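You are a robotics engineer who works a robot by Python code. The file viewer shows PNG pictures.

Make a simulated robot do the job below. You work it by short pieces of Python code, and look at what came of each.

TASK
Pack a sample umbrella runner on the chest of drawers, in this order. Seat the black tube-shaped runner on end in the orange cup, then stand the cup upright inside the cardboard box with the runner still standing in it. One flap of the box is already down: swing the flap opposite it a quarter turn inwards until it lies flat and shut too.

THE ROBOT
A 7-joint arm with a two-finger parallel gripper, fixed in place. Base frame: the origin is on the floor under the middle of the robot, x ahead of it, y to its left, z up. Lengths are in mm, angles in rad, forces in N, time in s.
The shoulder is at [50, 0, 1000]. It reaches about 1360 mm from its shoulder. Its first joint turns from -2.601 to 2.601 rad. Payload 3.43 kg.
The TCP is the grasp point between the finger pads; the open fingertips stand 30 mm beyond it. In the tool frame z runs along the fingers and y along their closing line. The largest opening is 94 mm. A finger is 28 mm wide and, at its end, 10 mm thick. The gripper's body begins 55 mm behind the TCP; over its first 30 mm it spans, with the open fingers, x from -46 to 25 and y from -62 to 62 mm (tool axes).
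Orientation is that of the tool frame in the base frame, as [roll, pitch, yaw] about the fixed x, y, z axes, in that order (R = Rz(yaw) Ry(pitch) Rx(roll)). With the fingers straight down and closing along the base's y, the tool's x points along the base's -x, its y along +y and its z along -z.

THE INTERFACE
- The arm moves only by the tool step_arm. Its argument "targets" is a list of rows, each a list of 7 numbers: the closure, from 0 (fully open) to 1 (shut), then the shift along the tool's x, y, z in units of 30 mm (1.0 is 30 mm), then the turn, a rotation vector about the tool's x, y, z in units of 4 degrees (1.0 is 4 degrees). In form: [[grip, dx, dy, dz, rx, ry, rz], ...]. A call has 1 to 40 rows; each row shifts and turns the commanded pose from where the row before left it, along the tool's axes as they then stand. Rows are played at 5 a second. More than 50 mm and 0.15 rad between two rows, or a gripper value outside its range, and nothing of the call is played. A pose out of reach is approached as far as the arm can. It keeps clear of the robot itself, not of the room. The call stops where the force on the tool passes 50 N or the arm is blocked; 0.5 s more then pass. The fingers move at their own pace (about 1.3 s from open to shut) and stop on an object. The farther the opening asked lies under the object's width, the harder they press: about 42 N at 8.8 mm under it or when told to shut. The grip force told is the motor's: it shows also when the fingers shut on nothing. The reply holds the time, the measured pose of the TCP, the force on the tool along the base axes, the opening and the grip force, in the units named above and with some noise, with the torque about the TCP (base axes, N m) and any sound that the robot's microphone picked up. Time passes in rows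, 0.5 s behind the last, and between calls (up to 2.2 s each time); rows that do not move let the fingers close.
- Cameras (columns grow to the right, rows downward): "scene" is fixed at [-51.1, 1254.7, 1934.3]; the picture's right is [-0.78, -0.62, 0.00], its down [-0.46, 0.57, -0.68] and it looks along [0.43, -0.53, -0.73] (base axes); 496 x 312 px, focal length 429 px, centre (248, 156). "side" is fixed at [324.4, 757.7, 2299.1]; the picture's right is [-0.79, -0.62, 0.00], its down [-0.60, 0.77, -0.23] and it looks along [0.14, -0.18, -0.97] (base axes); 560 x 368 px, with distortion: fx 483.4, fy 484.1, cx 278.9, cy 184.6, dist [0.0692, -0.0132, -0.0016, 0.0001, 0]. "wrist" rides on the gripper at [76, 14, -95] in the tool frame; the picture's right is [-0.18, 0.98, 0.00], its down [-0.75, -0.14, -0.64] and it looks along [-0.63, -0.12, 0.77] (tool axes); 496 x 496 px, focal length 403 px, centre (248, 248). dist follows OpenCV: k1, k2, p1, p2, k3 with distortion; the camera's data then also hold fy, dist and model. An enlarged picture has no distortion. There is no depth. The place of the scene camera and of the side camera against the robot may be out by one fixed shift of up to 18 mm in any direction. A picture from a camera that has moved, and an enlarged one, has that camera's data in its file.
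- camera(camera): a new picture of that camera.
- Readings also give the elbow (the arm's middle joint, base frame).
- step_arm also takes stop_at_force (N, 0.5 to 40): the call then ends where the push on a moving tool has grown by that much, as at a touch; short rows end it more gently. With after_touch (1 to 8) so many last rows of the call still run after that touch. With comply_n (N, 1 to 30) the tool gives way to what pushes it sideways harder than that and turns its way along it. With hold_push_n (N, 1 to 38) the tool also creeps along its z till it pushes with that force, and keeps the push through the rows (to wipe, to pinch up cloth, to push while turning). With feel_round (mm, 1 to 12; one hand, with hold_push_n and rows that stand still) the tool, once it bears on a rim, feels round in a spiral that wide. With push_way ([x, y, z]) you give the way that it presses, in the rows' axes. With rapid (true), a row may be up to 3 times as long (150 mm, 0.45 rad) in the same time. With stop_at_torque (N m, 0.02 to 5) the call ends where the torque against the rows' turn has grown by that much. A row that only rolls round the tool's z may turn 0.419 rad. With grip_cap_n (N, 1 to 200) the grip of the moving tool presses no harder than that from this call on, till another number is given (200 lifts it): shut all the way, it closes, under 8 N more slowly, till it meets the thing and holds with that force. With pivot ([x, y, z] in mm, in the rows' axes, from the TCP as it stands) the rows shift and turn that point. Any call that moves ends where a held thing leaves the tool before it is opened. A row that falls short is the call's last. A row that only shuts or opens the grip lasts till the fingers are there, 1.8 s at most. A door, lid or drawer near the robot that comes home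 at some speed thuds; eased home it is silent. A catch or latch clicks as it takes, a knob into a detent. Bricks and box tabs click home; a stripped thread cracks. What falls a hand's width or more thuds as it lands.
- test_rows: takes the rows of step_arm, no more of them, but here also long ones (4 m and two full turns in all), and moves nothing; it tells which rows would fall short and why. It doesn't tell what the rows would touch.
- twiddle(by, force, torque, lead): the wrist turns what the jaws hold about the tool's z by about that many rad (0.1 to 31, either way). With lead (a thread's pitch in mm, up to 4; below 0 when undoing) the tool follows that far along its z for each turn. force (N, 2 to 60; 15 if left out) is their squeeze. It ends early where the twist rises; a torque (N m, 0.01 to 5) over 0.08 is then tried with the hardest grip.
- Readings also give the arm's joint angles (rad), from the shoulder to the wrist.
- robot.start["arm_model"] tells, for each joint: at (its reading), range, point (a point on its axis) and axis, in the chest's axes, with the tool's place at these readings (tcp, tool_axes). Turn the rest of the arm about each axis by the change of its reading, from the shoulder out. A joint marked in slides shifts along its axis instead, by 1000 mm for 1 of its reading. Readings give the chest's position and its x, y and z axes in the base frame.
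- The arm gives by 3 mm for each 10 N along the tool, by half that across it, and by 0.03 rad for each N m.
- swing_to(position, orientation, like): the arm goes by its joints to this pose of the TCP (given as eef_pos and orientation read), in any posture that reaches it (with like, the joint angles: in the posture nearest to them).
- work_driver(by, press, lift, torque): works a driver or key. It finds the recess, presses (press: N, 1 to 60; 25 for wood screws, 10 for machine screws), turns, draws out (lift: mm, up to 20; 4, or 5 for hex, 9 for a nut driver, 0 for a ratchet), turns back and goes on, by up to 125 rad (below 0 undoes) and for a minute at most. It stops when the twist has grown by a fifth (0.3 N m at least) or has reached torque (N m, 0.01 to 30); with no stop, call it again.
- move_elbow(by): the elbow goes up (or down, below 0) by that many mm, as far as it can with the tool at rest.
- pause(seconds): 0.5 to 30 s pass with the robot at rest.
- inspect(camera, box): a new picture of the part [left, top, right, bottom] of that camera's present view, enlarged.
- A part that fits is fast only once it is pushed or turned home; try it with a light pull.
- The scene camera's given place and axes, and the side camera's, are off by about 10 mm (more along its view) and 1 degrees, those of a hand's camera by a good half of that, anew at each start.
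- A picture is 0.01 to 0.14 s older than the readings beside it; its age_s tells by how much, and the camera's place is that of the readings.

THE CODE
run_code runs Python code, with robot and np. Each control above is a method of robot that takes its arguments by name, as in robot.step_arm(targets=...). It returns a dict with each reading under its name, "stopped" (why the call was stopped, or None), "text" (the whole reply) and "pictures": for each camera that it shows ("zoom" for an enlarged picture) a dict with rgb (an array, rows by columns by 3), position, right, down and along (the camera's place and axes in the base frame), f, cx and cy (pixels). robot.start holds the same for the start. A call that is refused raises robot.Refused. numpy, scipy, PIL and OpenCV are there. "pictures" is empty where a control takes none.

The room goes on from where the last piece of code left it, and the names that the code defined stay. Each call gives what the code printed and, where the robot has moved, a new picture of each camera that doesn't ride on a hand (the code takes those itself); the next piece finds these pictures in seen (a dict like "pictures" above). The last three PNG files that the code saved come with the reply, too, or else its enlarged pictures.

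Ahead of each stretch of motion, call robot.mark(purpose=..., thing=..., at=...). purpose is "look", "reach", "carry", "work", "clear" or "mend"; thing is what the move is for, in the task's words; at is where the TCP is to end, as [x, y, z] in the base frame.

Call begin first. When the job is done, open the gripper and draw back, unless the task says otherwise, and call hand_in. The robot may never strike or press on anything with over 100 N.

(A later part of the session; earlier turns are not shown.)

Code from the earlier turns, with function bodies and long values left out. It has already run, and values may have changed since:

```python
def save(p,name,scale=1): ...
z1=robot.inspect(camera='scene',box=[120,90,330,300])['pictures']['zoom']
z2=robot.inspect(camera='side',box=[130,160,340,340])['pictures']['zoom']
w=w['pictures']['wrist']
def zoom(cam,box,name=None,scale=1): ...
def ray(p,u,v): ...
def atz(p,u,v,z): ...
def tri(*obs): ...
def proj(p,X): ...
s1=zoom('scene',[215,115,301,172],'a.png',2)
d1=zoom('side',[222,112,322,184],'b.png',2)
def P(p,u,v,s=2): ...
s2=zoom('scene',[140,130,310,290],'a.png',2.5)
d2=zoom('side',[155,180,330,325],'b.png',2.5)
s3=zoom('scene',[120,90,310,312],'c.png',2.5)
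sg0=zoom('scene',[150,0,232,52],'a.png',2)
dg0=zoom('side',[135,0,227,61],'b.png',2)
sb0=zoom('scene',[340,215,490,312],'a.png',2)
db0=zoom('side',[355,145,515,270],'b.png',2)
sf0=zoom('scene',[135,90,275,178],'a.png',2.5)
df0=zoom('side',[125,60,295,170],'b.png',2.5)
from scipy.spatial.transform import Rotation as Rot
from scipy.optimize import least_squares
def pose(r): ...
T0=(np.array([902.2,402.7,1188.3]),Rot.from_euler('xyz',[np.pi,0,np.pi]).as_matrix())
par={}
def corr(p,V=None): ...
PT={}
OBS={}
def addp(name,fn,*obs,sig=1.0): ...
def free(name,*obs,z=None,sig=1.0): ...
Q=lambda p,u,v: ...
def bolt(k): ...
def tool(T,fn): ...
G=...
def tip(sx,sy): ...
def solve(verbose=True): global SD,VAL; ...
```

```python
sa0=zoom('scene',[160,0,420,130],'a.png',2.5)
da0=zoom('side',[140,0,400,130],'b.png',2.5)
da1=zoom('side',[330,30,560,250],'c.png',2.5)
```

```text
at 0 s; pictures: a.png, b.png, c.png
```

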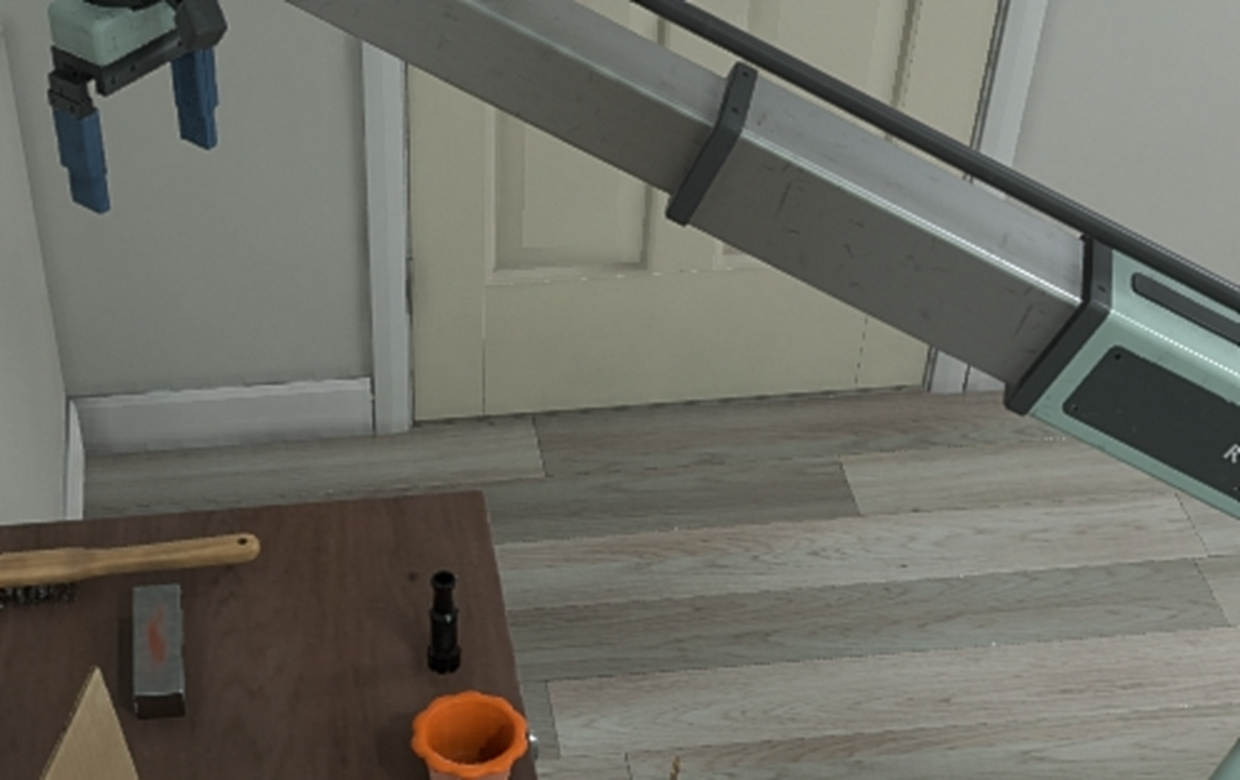

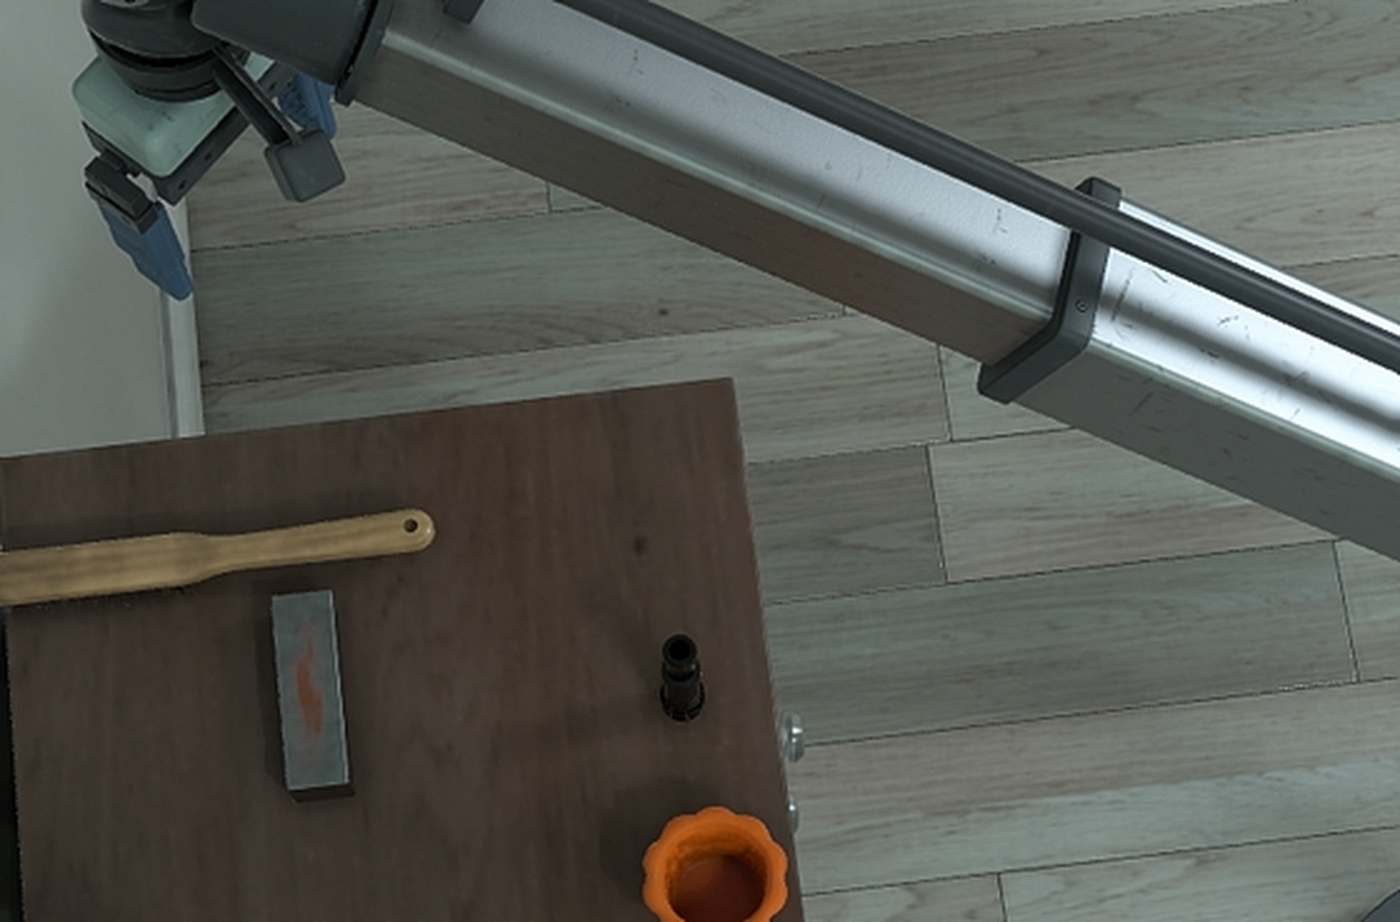

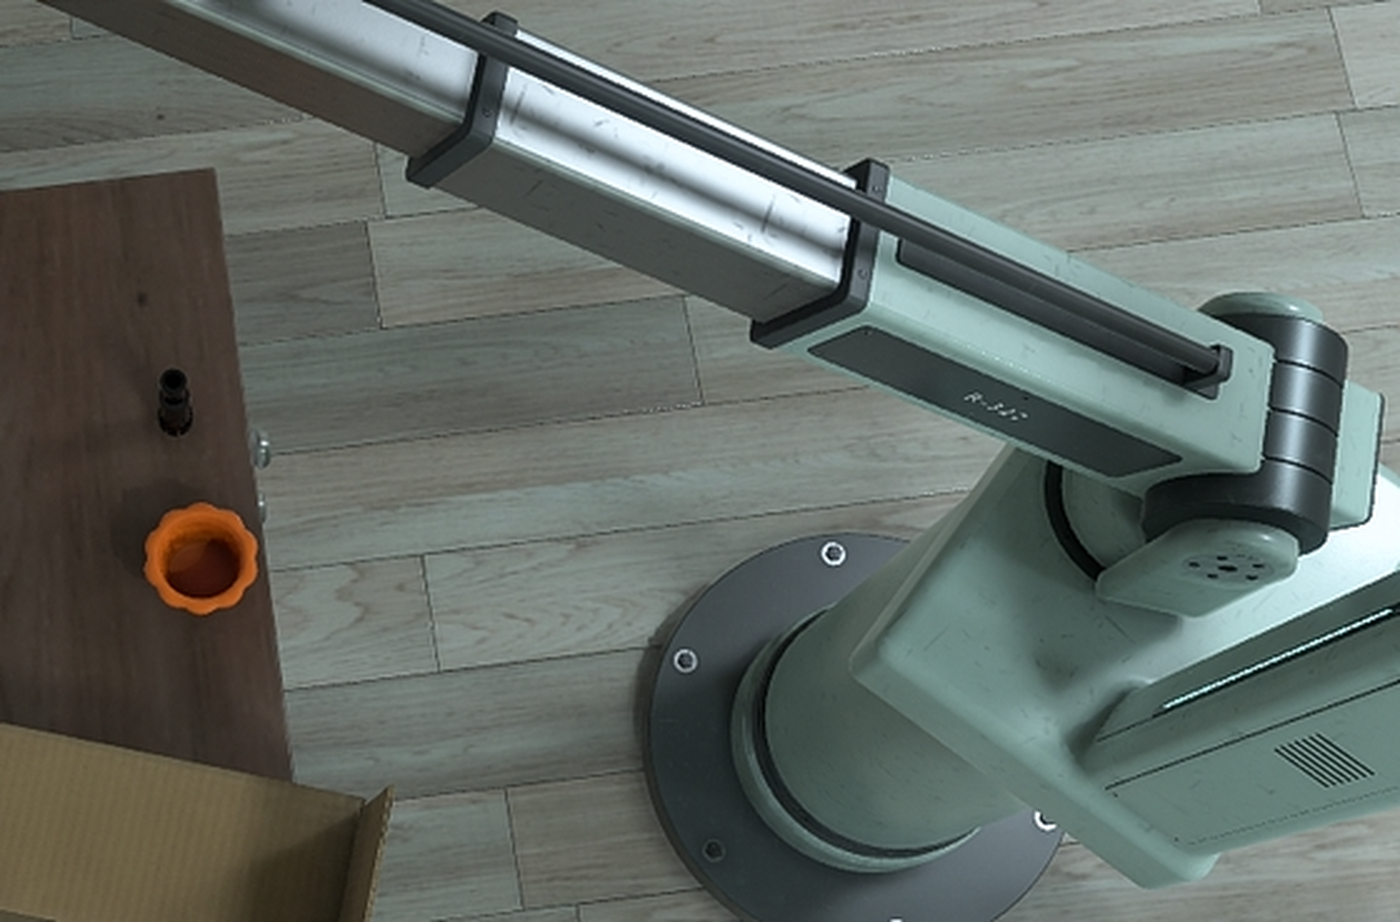

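```python
for p in (sa0,): p['cam']='scene'
for p in (da0,da1): p['cam']='side'
def C(o): return (corr(o[0]),o[1],o[2])
SH=np.array([50,0,1000.]);ax=np.array([0.8358,0.3952,0.3811]);lf=np.array([-0.4274,0.904,0]);up=np.cross(ax,lf)
A=np.array([ax,lf,up])
def sq(o,sl,su):
    # ray hits the diagonal plane  sl*l = su*u
    O,d=ray(*C(o));O=A@(O-SH);d=A@d
    t=-(sl*O[1]-su*O[2])/(sl*d[1]-su*d[2]);return O+t*d
print('tube3 lower-left',sq(Q(sa0,665,190),1,-1),sq(Q(sa0,365,42),1,-1),sq(Q(da0,980,362),1,-1),sq(Q(da0,358,101),1,-1))
print('tube3 upper-right',sq(Q(sa0,725,76),-1,1))
print('collar2 ll',sq(Q(sa0,685,225),1,-1),sq(Q(sa0,668,216),1,-1),sq(Q(da0,1005,403),1,-1),sq(Q(da0,980,392),1,-1),'ur',sq(Q(sa0,755,68),-1,1),sq(Q(da0,1118,187),-1,1))
print('tube2 ll',sq(Q(sa0,1000,381),1,-1),sq(Q(da0,1399,561),1,-1),'ur',sq(Q(sa0,1080,236),-1,1))
print('collar1 ll',sq(Q(sa0,1022,416),1,-1),sq(Q(da1,772,349),1,-1))
print('collar3 ll',sq(Q(da0,346,106),1,-1),sq(Q(da0,335,84),1,-1),sq(Q(da0,200,31),1,-1))
sc1=zoom('scene',[250,152,332,204],'a.png',2);sc1['cam']='scene'
dc1=zoom('side',[255,205,347,266],'b.png',2);dc1['cam']='side'
dc2=zoom('side',[245,262,337,323],'c.png',2);dc2['cam']='side'
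```

```text
tube3 lower-left [618.3  27.  -27. ] [826.3  28.4 -28.4] [616.4  28.1 -28.1] [911.1  27.7 -27.7]
tube3 upper-right [614.7 -29.4  29.4]
collar2 ll [597.4  36.8 -36.8] [609.6  36.6 -36.6] [596.4  37.3 -37.3] [609.6  37.1 -37.1] ur [599.7 -38.5  38.5] [598.  -38.4  38.4]
tube2 ll [369.4  35.7 -35.7] [378.9  35.8 -35.8] ur [363.5 -38.4  38.4]
collar1 ll [346.2  45.3 -45.3] [341.4  45.  -45. ]
collar3 ll [914.9  30.5 -30.5] [922.   25.7 -25.7] [978.7  26.7 -26.7]
at 0 s; pictures: a.png, b.png, c.png
```

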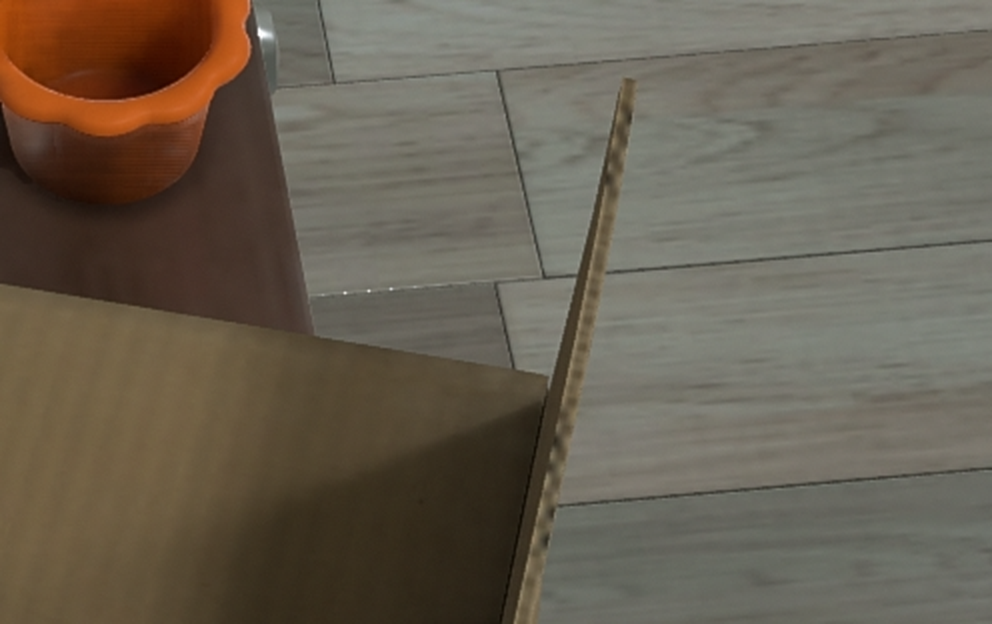

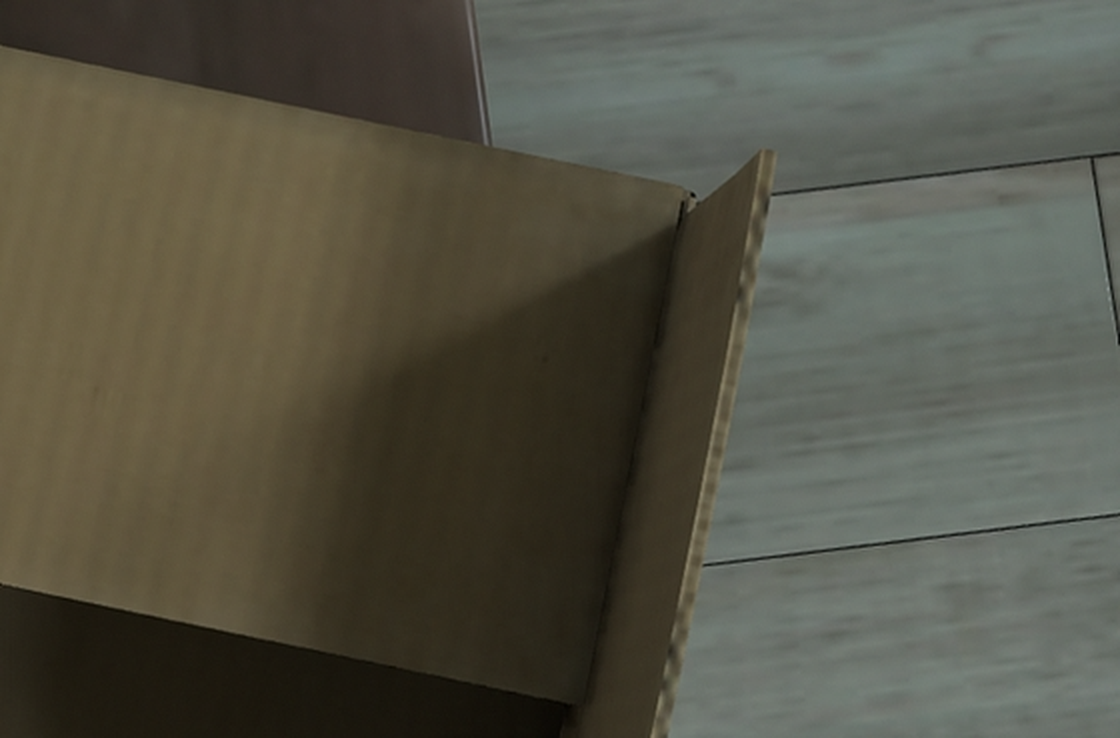

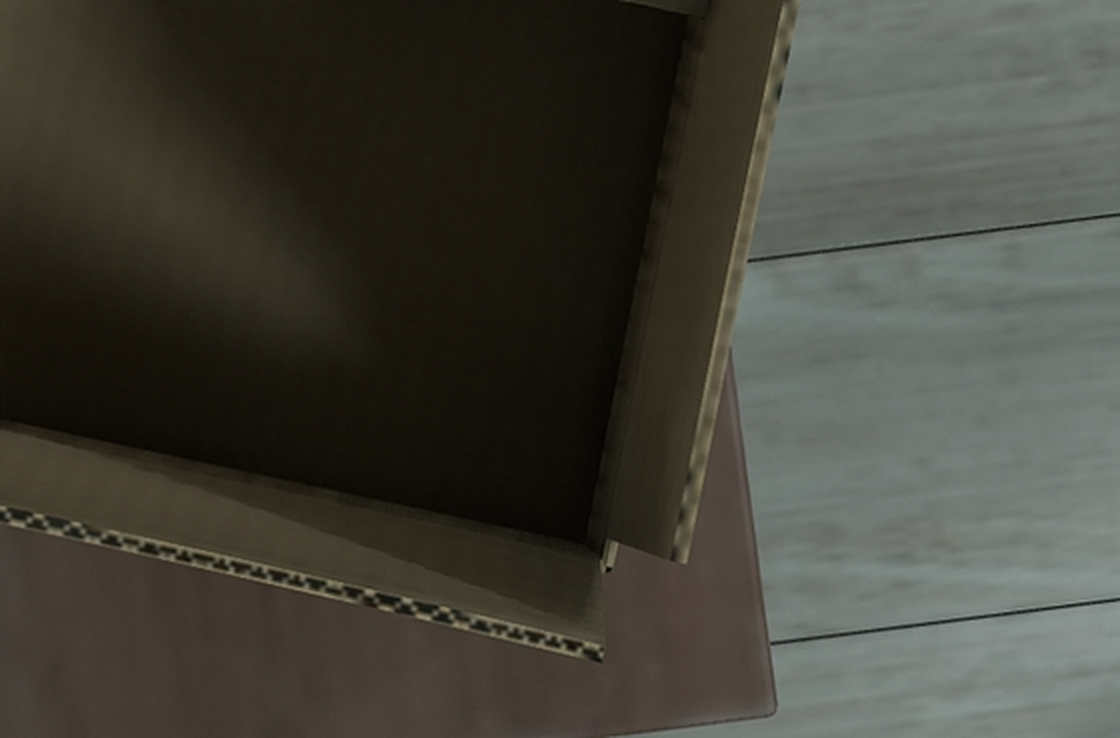

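```python
sc2=zoom('scene',[240,225,326,282],'a.png',2);sc2['cam']='scene'
dc3=zoom('side',[150,185,242,246],'b.png',2);dc3['cam']='side'
dc4=zoom('side',[145,238,237,299],'c.png',2);dc4['cam']='side'
```

```text
at 0 s; pictures: a.png, b.png, c.png
```

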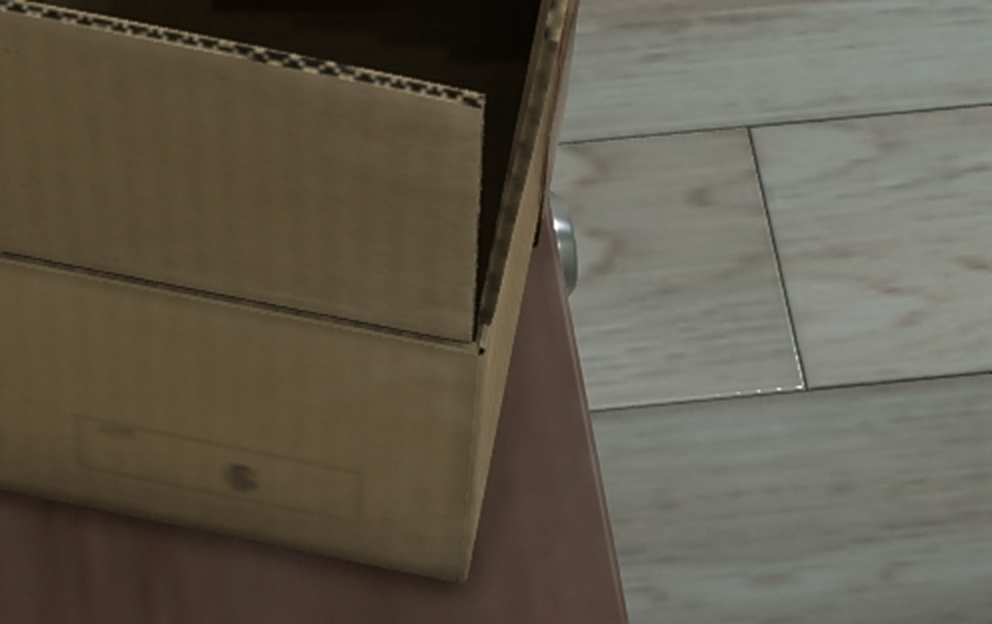

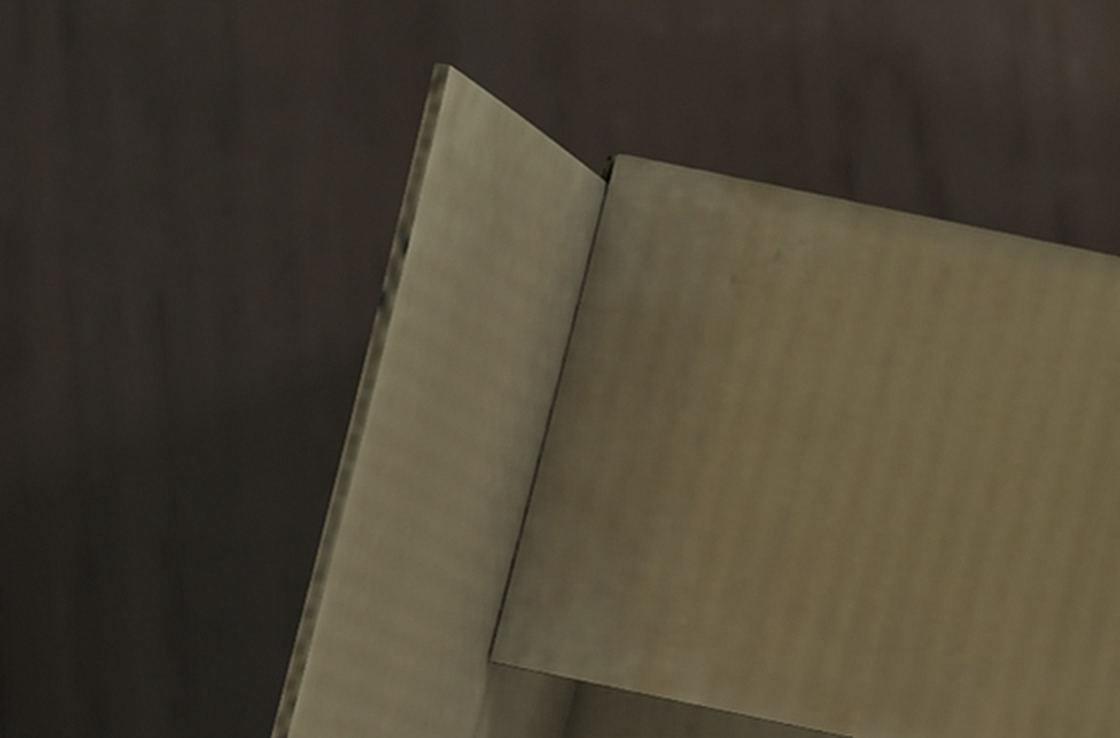

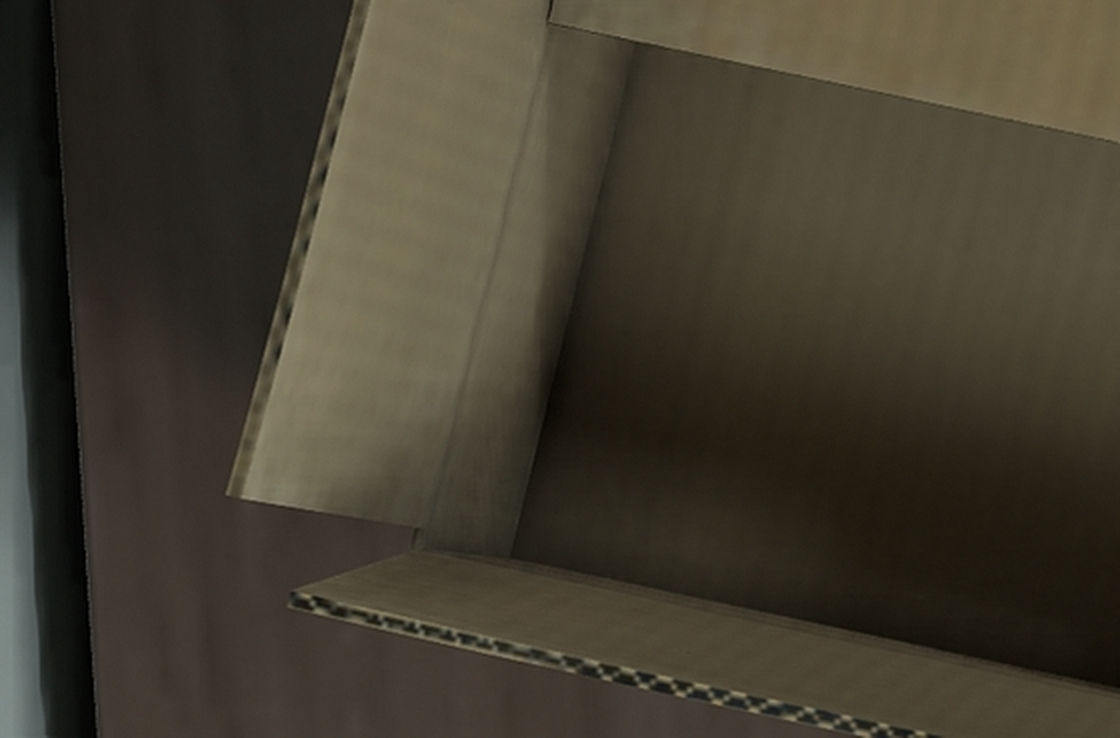

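```python
free('fE2',P(sc1,630,79),P(dc1,769,150))
free('hB2',P(sc1,548,377),P(dc1,686,188))
free('fD2',P(sc2,485,101),P(dc2,603,654))
free('hC',P(sc2,481,351),P(dc2,608,570))
free('fF',P(sc2,487,324),P(dc2,678,561))
free('bC',P(sc2,465,582),z='zt')
free('bD',Q(s2,343,610),z='zt')
solve(False)
def pt(n): return PT[n](VAL)
def boxframe():
    global BO,BU,BV,BR
    u=(pt('hA')-pt('hB2'))+(pt('fC')-pt('fD2'));u[2]=0;BU=u/np.linalg.norm(u);BV=np.cross([0,0,1],BU)
    BO=pt('hB2')*[1,1,0];BR=np.array([BU,BV,[0,0,1]])
boxframe()
tob=lambda X:BR@(np.array(X)-BO)
frb=lambda b:BO+BR.T@np.array(b,float)
print(BO,np.degrees(np.arctan2(BU[1],BU[0])))
for n in 'hA hB2 eA hC bC bD fA fB fC fD2 fE2 fF rt'.split(): print(n,tob(pt(n)))
print('edge near',tob(atz(*C(P(dc1,585,707)),940)),tob(atz(*C(P(dc3,492,660)),940)))
print('inner hinge',tob(atz(*C(P(dc4,414,549)),938)))
print('floor far',tob(atz(*C(P(dc4,637,45)),821)),tob(atz(*C(P(dc4,512,557)),821)), 'floor side',tob(atz(*C(P(dc2,586,540)),821)),tob(atz(*C(P(dc2,0,420)),821)))
print('shoulder',tob(SH))
# cup
ct=tri(C(P(s1,502,423)),C(P(d1,570,528)));print('cup top',ct)
zc=ct[0][2]
for nm,pts in dict(outer=[(570,394),(570,666),(433,555),(706,500),(434,500),(705,560)],inner=[(468,528),(672,528),(570,628),(570,424)]).items():
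    print(nm,[np.round(np.linalg.norm(atz(*C(P(d1,*q)),zc)-ct[0]),1) for q in pts])
print('runner base',tri(C(P(s1,443,263)),C(P(d1,508,192))))
o=corr(s1);D=np.linalg.norm(pt('rt')-o['position']);k=D/o['f']/2
print('mm/px',k,'top',59*k,'neck',50*k,'collar',69*k,'body',62*k,'base',78*k*1.04)
```

```text
[367.6 542.8   0. ] 25.974510070387442
hA [320.2   1.5 937.8]
hB2 [  0.   0. 940.]
eA [318.2 122.6 940.8]
hC [ -4.1 245.4 936.4]
bC [ -5.  241.8 818.1]
bD [322.2 243.9 818.1]
fA [ 337.9    9.  1055.1]
fB [ 335.2  239.8 1056.8]
fC [ 317.3  257.6 1060.2]
fD2 [  -1.6  259.1 1061.1]
fE2 [ -11.5    7.  1056.4]
fF [-13.8 241.  945. ]
rt [ 190.6 -272.5  906.2]
edge near [ -1.1 121.8 940. ] [318.8 123.4 940. ]
inner hinge [319.6 245.3 938. ]
floor far [319.6 116.3 821. ] [318.8 244.5 821. ] floor side [ -2.1 242.  821. ] [142.9 244.2 821. ]
shoulder [-523.3 -348.9 1000. ]
cup top (array([567.1, 464.7, 871.4]), [0.07157995048983223, 0.07157995048969856])
outer [np.float64(41.3), np.float64(42.0), np.float64(41.4), np.float64(41.1), np.float64(41.3), np.float64(41.0)]
inner [np.float64(30.2), np.float64(30.1), np.float64(30.5), np.float64(32.0)]
runner base (array([658.5, 380.8, 819.6]), [0.009995890720238494, 0.009995890719988977])
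mm/px 0.3186895754737704 top 18.802684952952454 neck 15.934478773688522 collar 21.98958070769016 body 19.758753679373765 base 25.852098362432255
at 0 s; pictures: none, as the robot has not moved
```

```python
import cv2
def lobes(p,z,c0):
    im=np.asarray(p['rgb']).astype(float)
    m=((im[...,0]>1.55*im[...,1])&(im[...,0]>2.5*im[...,2])&(im[...,0]>70)).astype(np.uint8)
    cs,_=cv2.findContours(m,cv2.RETR_EXTERNAL,cv2.CHAIN_APPROX_NONE);c=max(cs,key=len)[:,0,:]
    q=corr(p);X=np.array([atz(q,u,v,z) for u,v in c])[:,:2]
    def f(x):
        d=X-x[:2];a=np.arctan2(d[:,1],d[:,0]);return np.hypot(*d.T)-x[2]-x[3]*np.cos(10*a)-x[4]*np.sin(10*a)
    S=least_squares(f,[c0[0],c0[1],40,0,0],loss='soft_l1');x=S.x
    return x[:2],x[2],np.hypot(x[3],x[4]),np.degrees(np.arctan2(x[4],x[3]))/10,np.std(f(x)),X
L=lobes(d1,871,ct[0]);print(L[:5])
for a in range(20,58,3):
    e=np.array([np.cos(np.radians(a)),np.sin(np.radians(a))]);d=L[5]-L[0];s=d@e;t=d@[-e[1],e[0]];k=abs(t)<14
    print(a,round(s[k].max()-s[k].min(),1),end='; ')
def RT(xdeg,tilt=0):
    # tool x heading xdeg, fingers down; tilt>0 leans the wrist toward tool +x
    return Rot.from_euler('z',xdeg,degrees=True).as_matrix()@Rot.from_euler('y',tilt,degrees=True).as_matrix()@np.diag([1.,-1,-1])
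def mkrows(start,poses,grips):
    p,R=start;rows=[]
    for (q,S),g in zip(poses,grips):
        d=R.T@(np.array(q)-p)/30;r=np.degrees(Rot.from_matrix(R.T@S).as_rotvec())/4
        rows.append([float(g),*map(float,d),*map(float,r)]);p,R=np.array(q,float),S
    return rows
def slerp(R0,R1,s): return R0@Rot.from_rotvec(Rot.from_matrix(R0.T@R1).as_rotvec()*s).as_matrix()
def ease(t): t=np.clip(t,0,1);return t*t*(3-2*t)
def bez(pts,s):
    pts=[np.array(p,float) for p in pts]
    while len(pts)>1: pts=[a*(1-s)+b*s for a,b in zip(pts,pts[1:])]
    return pts[0]
def gr(op): return float(np.clip(1-op/94,0,1))
def show(r): print({k:r.get(k) for k in ('stopped','time','eef_pos','orientation','force','wrist_torque','opening','gripper_force','joint angles')})
H1=np.array([658.,381,985]);R1=RT(308)
n=24;ss=[ease((i+1)/n) for i in range(n)]
poses=[(bez([T0[0],H1+[0,0,110],H1],s),slerp(T0[1],R1,s)) for s in ss]
rows=mkrows(T0,poses,[gr(50)]*n)
print(np.abs(np.array(rows)).max(0))
print(robot.test_rows(targets=rows)['text'])
```

```text
(array([566.9, 465.3]), np.float64(39.972740456780464), np.float64(1.4023489895889991), np.float64(-16.123923683644623), np.float64(0.3704100536712925))
20 83.6; 23 83.5; 26 83.1; 29 82.6; 32 82.0; 35 81.1; 38 81.0; 41 81.6; 44 82.0; 47 82.2; 50 82.3; 53 82.3; 56 82.4; [0.5 0.6 0.4 0.4 0.  0.  2. ]
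would fall short: row 7, 8 (row 7: the arm would meet the robot's body; short by 21.0 mm and 0.105 rad; another posture of the arm reaches the last pose)
at 0 s; pictures: scene, side
```

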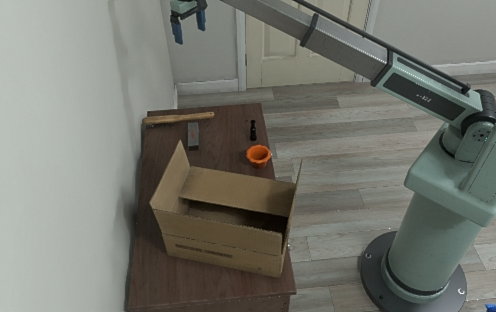

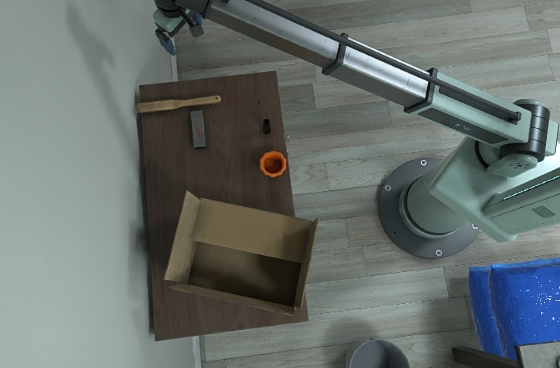

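```python
def plan1(t0,mid,n=28):
    ts=[(i+1)/n for i in range(n)]
    poses=[(bez([T0[0],mid,H1],ease(t)),slerp(T0[1],R1,ease((t-t0)/(1-t0)))) for t in ts]
    return poses,mkrows(T0,poses,[gr(50)]*n)
for t0,mid in [(0.0,[800,395,1040]),(0.15,[780,392,1060]),(0.15,[800,395,1020])]:
    poses,rows=plan1(t0,mid)
    print(t0,mid,np.abs(np.array(rows)).max(0),robot.test_rows(targets=rows)['text'])
```

```text
0.0 [800, 395, 1040] [0.5 0.3 0.4 0.4 0.  0.  1.7] every row is in reach
0.15 [780, 392, 1060] [0.5 0.4 0.4 0.4 0.  0.  2. ] every row is in reach
0.15 [800, 395, 1020] [0.5 0.4 0.4 0.4 0.  0.  2. ] every row is in reach
at 0 s; pictures: scene, side
```

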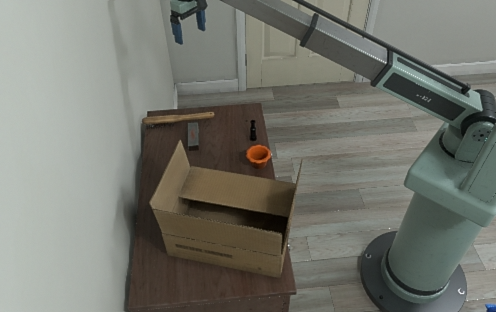

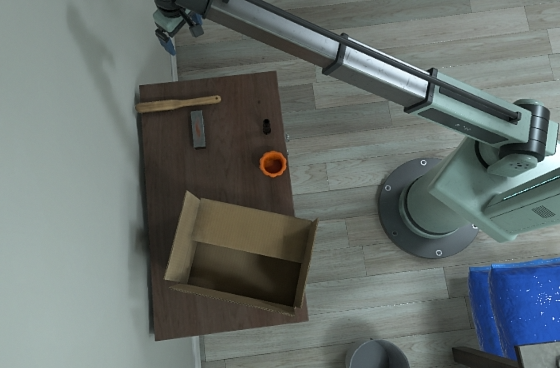

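```python
H1=np.array([658.,381,975])
poses,rows=plan1(0.08,[780,392,1055],26)
t=robot.test_rows(targets=rows)['text'];print(t)
assert 'every row' in t
robot.mark(purpose='reach',thing='black tube-shaped runner',at=[658,381,912])
r=robot.step_arm(targets=rows);show(r);print(r['text']);print(r['pictures'].keys())
CMD=poses[-1]
rw=robot.camera(camera='wrist');print(rw.keys())
w1=rw['pictures']['wrist'];w1['cam']='wrist';save(w1,'a.png',2)
print({a:b for a,b in w1.items() if a!='rgb'})
```

```text
every row is in reach
{'stopped': None, 'time': 5.7, 'eef_pos': [657.2, 379.6, 973.7], 'orientation': [-3.136, -0.004, -0.907], 'force': [-0.6, 0.1, -0.2], 'wrist_torque': [-0.02, -0.03, 0.02], 'opening': 50.2, 'gripper_force': 0.2, 'joint angles': [-0.56, 1.81, 0.093, 0.143, -0.003, -1.805, -1.674]}
time: 5.7
eef_pos: [657.2, 379.6, 973.7]
orientation: [-3.136, -0.004, -0.907]
force: [-0.6, 0.1, -0.2]
wrist_torque: [-0.02, -0.03, 0.02]
opening: 50.2
gripper_force: 0.2
joint angles: [-0.56, 1.81, 0.093, 0.143, -0.003, -1.805, -1.674]
elbow: [571.2, 330.3, 1151.1]
joints allow a turn about the tool's z of: [4.538, -1.222]
chest position: [0.0, -0.7, 1000.3]
chest axes: [[1.0, 0.0, 0.0], [0.0, 1.0, 0.0], [0.0, 0.0, 1.0]]
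dict_keys([])
dict_keys(['stopped', 'text', 'taken', 'pictures'])
{'position': array([ 693.3,  311.8, 1068.4]), 'right': array([-0.9, -0.5, -0. ]), 'down': array([-0.4,  0.7,  0.6]), 'along': array([-0.3,  0.6, -0.8]), 'f': 403.4, 'cx': 248.0, 'cy': 248.0, 'age_s': 0.049, 'cam': 'wrist'}
at 6 s; pictures: scene, side, a.png
```

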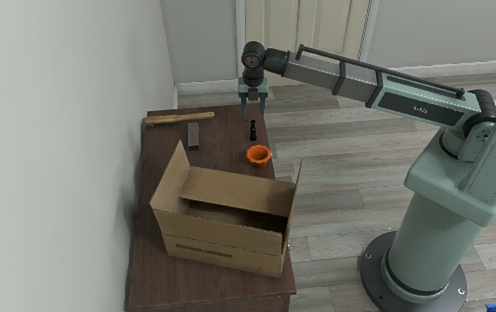

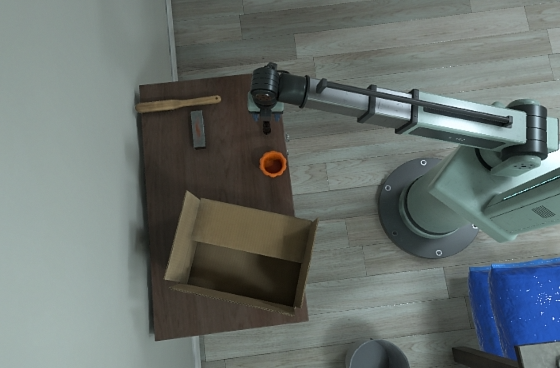

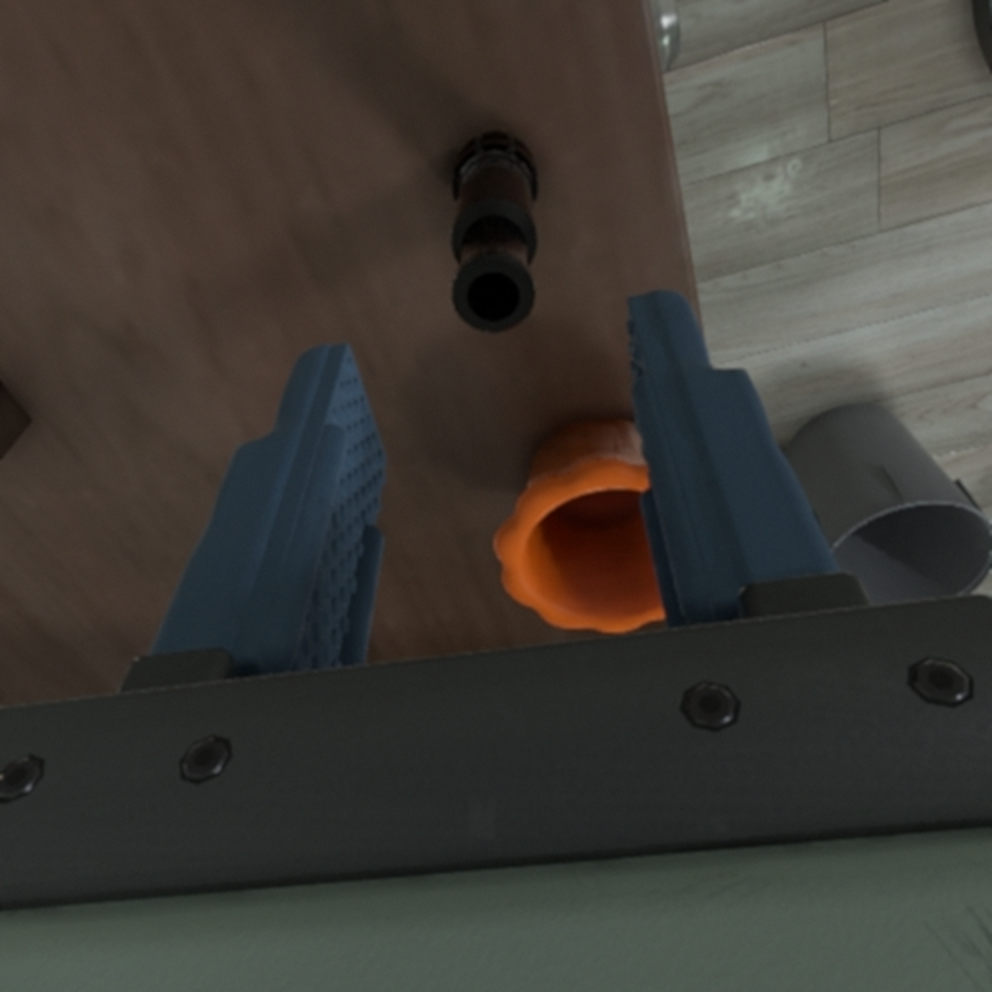

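```python
r1=r;T1=pose(r)
def Z(cam,box,name=None,scale=2):
    p=zoom(cam,box,name,scale);p['cam']=cam;return p
sg1=Z('scene',[210,88,296,144],'a.png')
sg1b=Z('scene',[205,35,320,108],'b.png')
dg1=Z('side',[215,58,335,138],'c.png')
print(rw['text'],rw['taken'])
```

```text
taken
at 6 s; pictures: a.png, b.png, c.png
```

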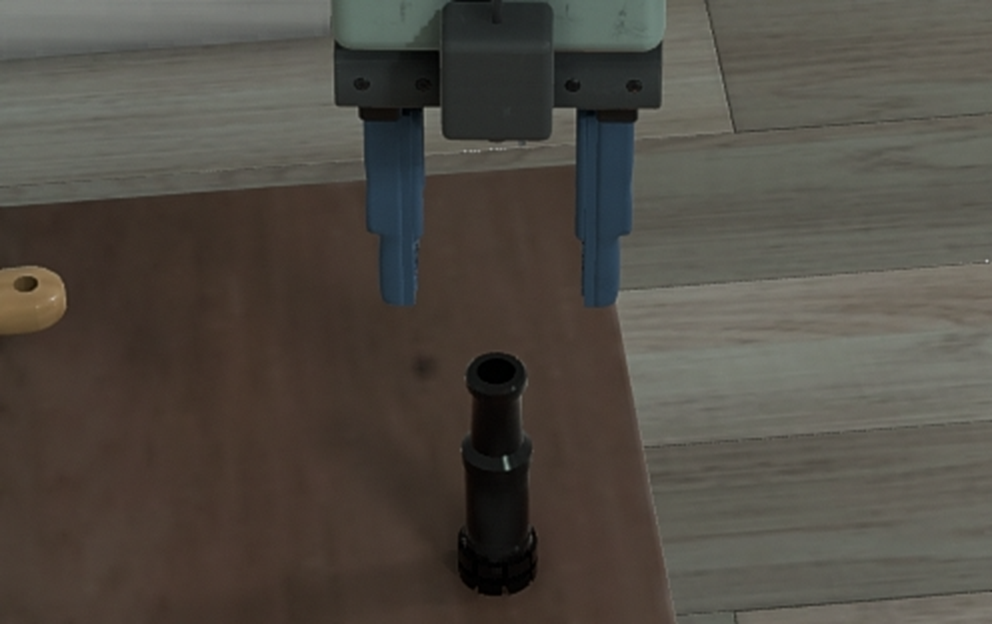

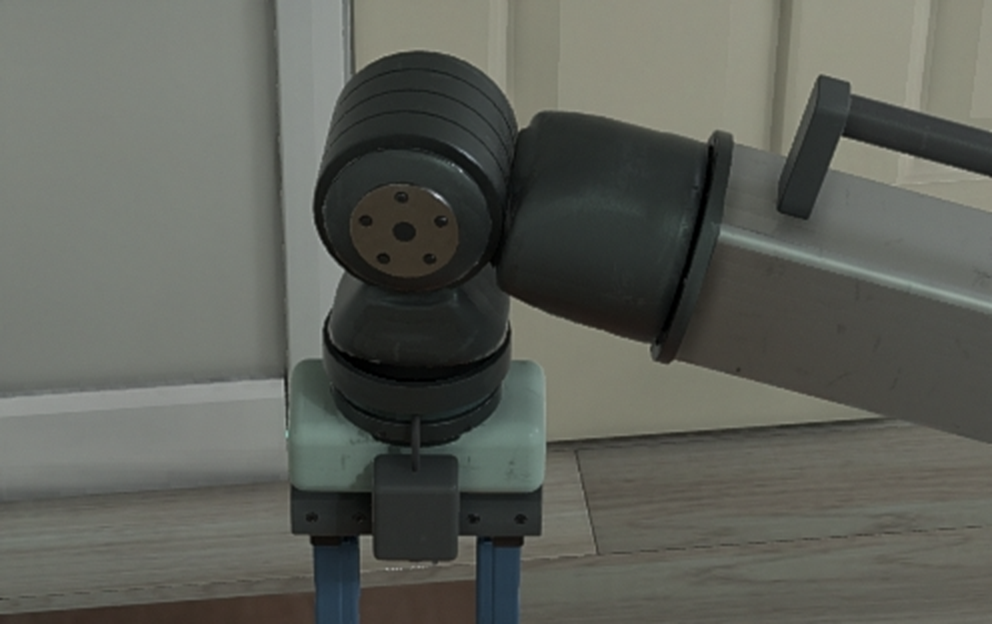

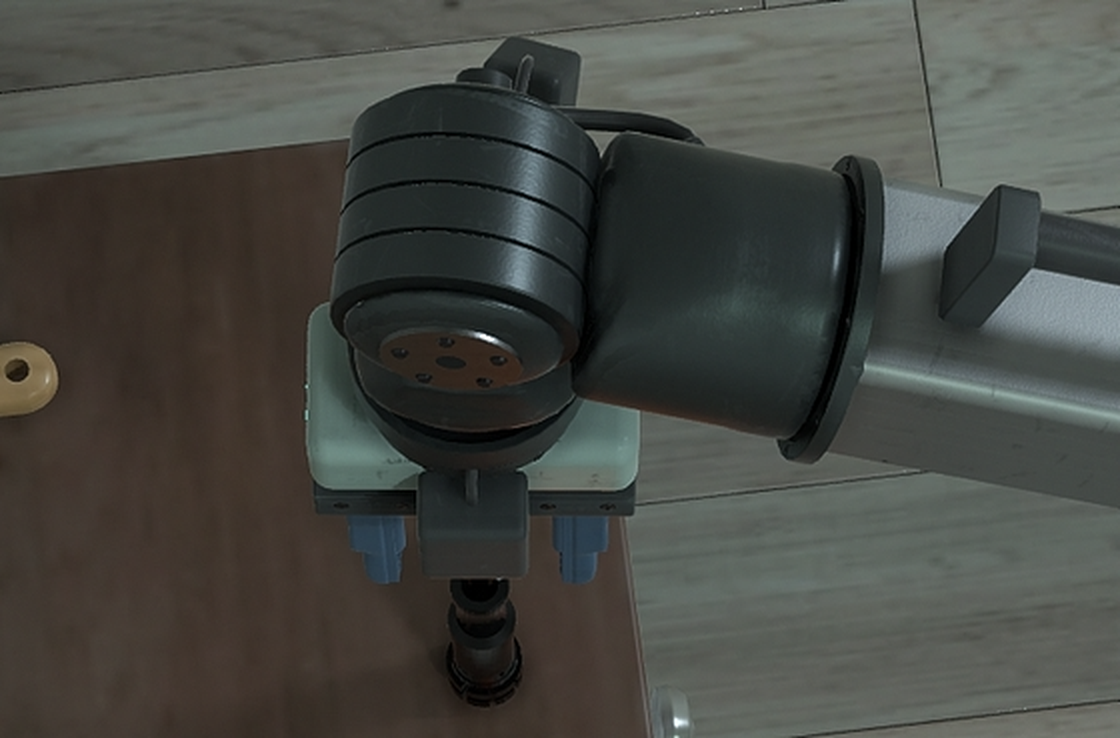

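```python
def posefn(name,T,sp=0.5,sr=0.15):
    for i in range(3): par[f'{name}p{i}']=[0.,sp];par[f'{name}q{i}']=[0.,sr]
    def f(V): return T[0]+np.array([V[f'{name}p{i}'] for i in range(3)]),T[1]@Rot.from_rotvec(np.radians([V[f'{name}q{i}'] for i in range(3)])).as_matrix()
    return f
def toolv(F,fn): return lambda V:(lambda T:T[0]+T[1]@np.array(fn(V)))(F(V))
F1=posefn('T1',T1)
def gm(k,s): return lambda V:[-V['gx'],s*V[k],V['gz']]
addp('H1',toolv(F1,gm('ga',-1)),P(sg1,362,83),P(dg1,341,505))
addp('H2',toolv(F1,gm('gb',-1)),P(sg1,423,84))
addp('H3',toolv(F1,gm('gb',1)),P(sg1,573,85),P(dg1,547,506))
addp('H4',toolv(F1,gm('ga',1)),P(sg1,635,86),P(dg1,608,507))
def tip2(sx,sy,op): return lambda V:[sx*V['fw'],sy*(V['fy']-47+op/2),V['fz']]
addp('u--',toolv(F1,tip2(-1,-1,50.1)),P(sg1,416,305),P(dg1,400,583),P(w1,385,459))
addp('u-+',toolv(F1,tip2(-1,1,50.1)),P(sg1,584,306),P(dg1,559,583))
addp('u+-',toolv(F1,tip2(1,-1,50.1)),P(w1,348,344))
addp('u++',toolv(F1,tip2(1,1,50.1)),P(w1,628,298))
OBS['rt'].append((P(w1,493,295),1.0))
par['rbz']=[819,None]
addp('rb',lambda V:np.array([V['rtx'],V['rty'],V['zt']+2]),P(s1,443,263),P(d1,508,192),P(w1,495,168),sig=2)
free('stb',Q(sf0,565,533),Q(df0,665,735),P(w1,31,418),z='zt',sig=1.5)
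solve();boxframe()
```

```text
TC1 [1081.1  516.1  818.9] [0.4, 0.4, 0.6]
TC2 [765.9 200.6 818.9] [0.7, 0.6]
knot [742.5 319.5 818.9] [0.4, 0.3]
TC3 [204.5 761.1 818.9] [2.3, 0.7]
hole [843.3 404.8 859.4] [0.1, 0.1]
st1 [883.6 485.5 845.8] [0.2, 0.1]
st2 [858.7 461.2 845.8] [0.1, 0.1]
st3 [774.8 544.6 845.8] [0.4, 0.3]
st4 [799.7 569.7 845.8] [0.3, 0.3]
rt [660.6 381.  905.6] [0.1, 0.1, 0.2]
fA [ 668.9  697.8 1054.1] [0.5, 0.3]
fB [ 565.6  903.4 1055.4] [0.4, 0.3]
fC [ 541.7  911.5 1058.7] [0.4, 0.2]
fD [ 256.6  773.6 1060.3] [0.4, 0.3]
fE [ 356.6  543.7 1053.6] [0.1, 0.0]
hA [656.8 683.3 937. ] [0.7, 0.4]
hB [370.4 541.9 938. ] [0.7, 0.4]
eA [602.1 790.9 939.8] [0.2, 0.1]
B0 [ 155.3 -155.1   46.8] [0.4]
B1 [215.6  50.7  46.8] [0.8, 0.1]
B2 [ 67.6 205.9  46.8] [1.0, 0.1]
B3 [-140.8  155.3   46.8] [0.3]
B4 [-201.2  -50.5   46.8] [1.2, 0.6]
G1 [ 878.2  441.9 1251.5] [0.3, 0.2, 0.1]
G2 [ 878.2  424.2 1251.5] [0.1, 0.3, 0.2]
G3 [ 878.2  381.2 1251.5] [0.1, 0.2, 0.2]
G4 [ 878.2  363.5 1251.5] [0.3]
t+- [ 888.8  355.1 1158.3] [0.4, 0.3]
t-- [ 915.6  355.1 1158.3] [0.3, 0.5]
t++ [ 888.8  450.3 1158.3] [0.2, 0.2, 0.4]
t-+ [ 915.6  450.3 1158.3] [1.1]
fE2 [ 356.6  543.3 1054.2] [0.1, 0.1]
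hB2 [370.5 542.  938.1] [0.3, 0.3]
fD2 [ 255.3  773.5 1058.4] [0.6, 0.6]
hC [259.6 760.1 934.1] [0.3, 0.3]
fF [252.8 752.  942.7] [9.3, 4.7]
bC [260.  757.9 818.9] [0.0]
bD [552.2 902.  818.9] [0.0]
H1 [ 674.8  423.1 1037.8] [0.3, 0.1]
H2 [ 660.8  412.2 1037.7] [0.2]
H3 [ 627.   385.7 1037.4] [0.3, 0.2]
H4 [ 613.   374.8 1037.3] [0.2, 0.2]
u-- [671.2 406.6 944.5] [0.5, 0.6, 0.7]
u-+ [630.9 375.  944.1] [0.2, 0.9]
u+- [687.7 385.5 944.5] [0.4]
u++ [647.3 353.9 944.2] [0.3]
rb [660.6 381.  820.9] [0.8, 0.1, 1.6]
stb [775.5 545.1 818.9] [1.1, 0.3, 0.9]
{'scenet0': (5.18, 3.66), 'scener0': (0.62, 0.17), 'scenet1': (10.42, 4.31), 'scener1': (-1.23, 0.14), 'scenet2': (35.72, 2.65), 'scener2': (0.04, 0.09), 'sidet0': (4.16, 3.3), 'sider0': (-0.46, 0.13), 'sidet1': (9.64, 3.49), 'sider1': (0.09, 0.13), 'sidet2': (11.05, 2.41), 'sider2': (0.04, 0.12), 'wristt0': (-2.19, 0.36), 'wristr0': (0.19, 0.18), 'wristt1': (1.39, 0.68), 'wristr1': (0.3, 0.15), 'wristt2': (-9.8, 0.85), 'wristr2': (-0.23, 0.18), 'zt': (818.91, 1.32), 'zf': (0.0, 0.5), 'zs': (845.75, 1.48), 'rtx': (660.55, 0.44), 'rty': (381.04, 0.47), 'rtz': (905.64, 1.15), 'bx': (7.22, 2.69), 'by': (0.1, 0.96), 'bz': (46.84, 5.17), 'br': (214.46, 0.68), 'ba': (13.65, 0.18), 'gx': (23.97, 0.47), 'gz': (-63.24, 0.84), 'ga': (39.22, 0.22), 'gb': (21.47, 0.18), 'fw': (13.38, 0.21), 'fz': (30.05, 0.7), 'fy': (47.59, 0.19), 'T1p0': (1.88, 0.37), 'T1q0': (0.06, 0.13), 'T1p1': (0.59, 0.34), 'T1q1': (-0.06, 0.14), 'T1p2': (0.68, 0.51), 'T1q2': (0.01, 0.14)}
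at 6 s; pictures: none, as the robot has not moved
```

```python
def wavg(n=8):
    ps=[robot.camera(camera='wrist')['pictures']['wrist'] for i in range(n)]
    q=dict(ps[0]);q['cam']='wrist'
    for k in ('position','right','down','along'): q[k]=np.mean([p[k] for p in ps],0)
    q['rgb']=np.mean([p['rgb'] for p in ps],0)
    q['sd']=np.std([p['position'] for p in ps],0),np.std([p['along'] for p in ps],0)
    return q
wa=wavg()
with np.printoptions(precision=4):
    print(wa['position'],wa['sd'])
    for q,T in ((w,T0),(w1,T1),(wa,T1)):
        print(T[1].T@(q['position']-T[0]),T[1].T@q['right'],T[1].T@q['along'])
def fk(q):
    M=robot.start['arm_model'];p=np.array(M['tcp']);R=np.array(M['tool_axes']).T
    for i in range(6,-1,-1):
        a=np.array(M['axis'][i]);d=q[i]-M['at'][i]
        if M['slides'][i]: p=p+a*d*1000
        else:
            S=Rot.from_rotvec(a*d).as_matrix();o=np.array(M['point'][i]);p=o+S@(p-o);R=S@R
    return p+[0,0,1000],R
print(fk(r1['joint angles'])[0], r1['joint angles'])
```

```text
[ 693.3  311.8 1068.4] (array([0., 0., 0.]), array([0., 0., 0.]))
[ 75.   15.6 -93.9] [-0.1854  0.9827 -0.0002] [-0.6309 -0.1189  0.7667]
[ 76.0231  12.8097 -94.4698] [-0.1853  0.9826 -0.0024] [-0.6312 -0.117   0.7666]
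[ 76.0231  12.8097 -94.4698] [-0.1853  0.9826 -0.0024] [-0.6312 -0.117   0.7666]
[657.  379.9 974.5] [-0.56, 1.81, 0.093, 0.143, -0.003, -1.805, -1.674]
at 6 s; pictures: none, as the robot has not moved
```

```python
def go(poses,grips,**kw):
    global CMD
    if np.isscalar(grips): grips=[grips]*len(poses)
    rows=mkrows(CMD,poses,grips)
    r=robot.step_arm(targets=rows,**kw)
    CMD=(np.array(poses[-1][0],float),poses[-1][1]) if r['stopped'] is None else pose(r)
    print(r['text'].split('elbow')[0]);
    for l in r['text'].splitlines():
        if 'sound' in l or 'stop' in l: print(l)
    print('cmd',CMD[0])
    return r
def line(p1,n,R=None):
    p0,R0=CMD;R=R0 if R is None else R
    return [(p0+(np.array(p1,float)-p0)*ease((i+1)/n),slerp(R0,R,ease((i+1)/n))) for i in range(n)]
G1p=np.array([659.2,381.8,914.])
robot.mark(purpose='reach',thing='black tube-shaped runner',at=G1p.tolist())
ps=line(G1p,7)
r=go(ps+[ps[-1]],[gr(x) for x in (50,50,46,42,38,36,36)]+[1],grip_cap_n=12)
w2=wavg(3);save(w2,'a.png',2)
sg2=Z('scene',[210,105,310,170],'b.png')
```

```text
time: 8.9
eef_pos: [658.8, 381.5, 914.2]
orientation: [-3.136, -0.004, -0.909]
force: [-0.2, -0.2, -0.3]
wrist_torque: [-0.03, 0.01, -0.01]
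opening: 18.3
gripper_force: 11.2
joint angles: [-0.56, 1.73, 0.089, 0.138, -0.003, -1.726, -1.672]

cmd [659.2 381.8 914. ]
at 9 s; pictures: scene, side, a.png, b.png
```

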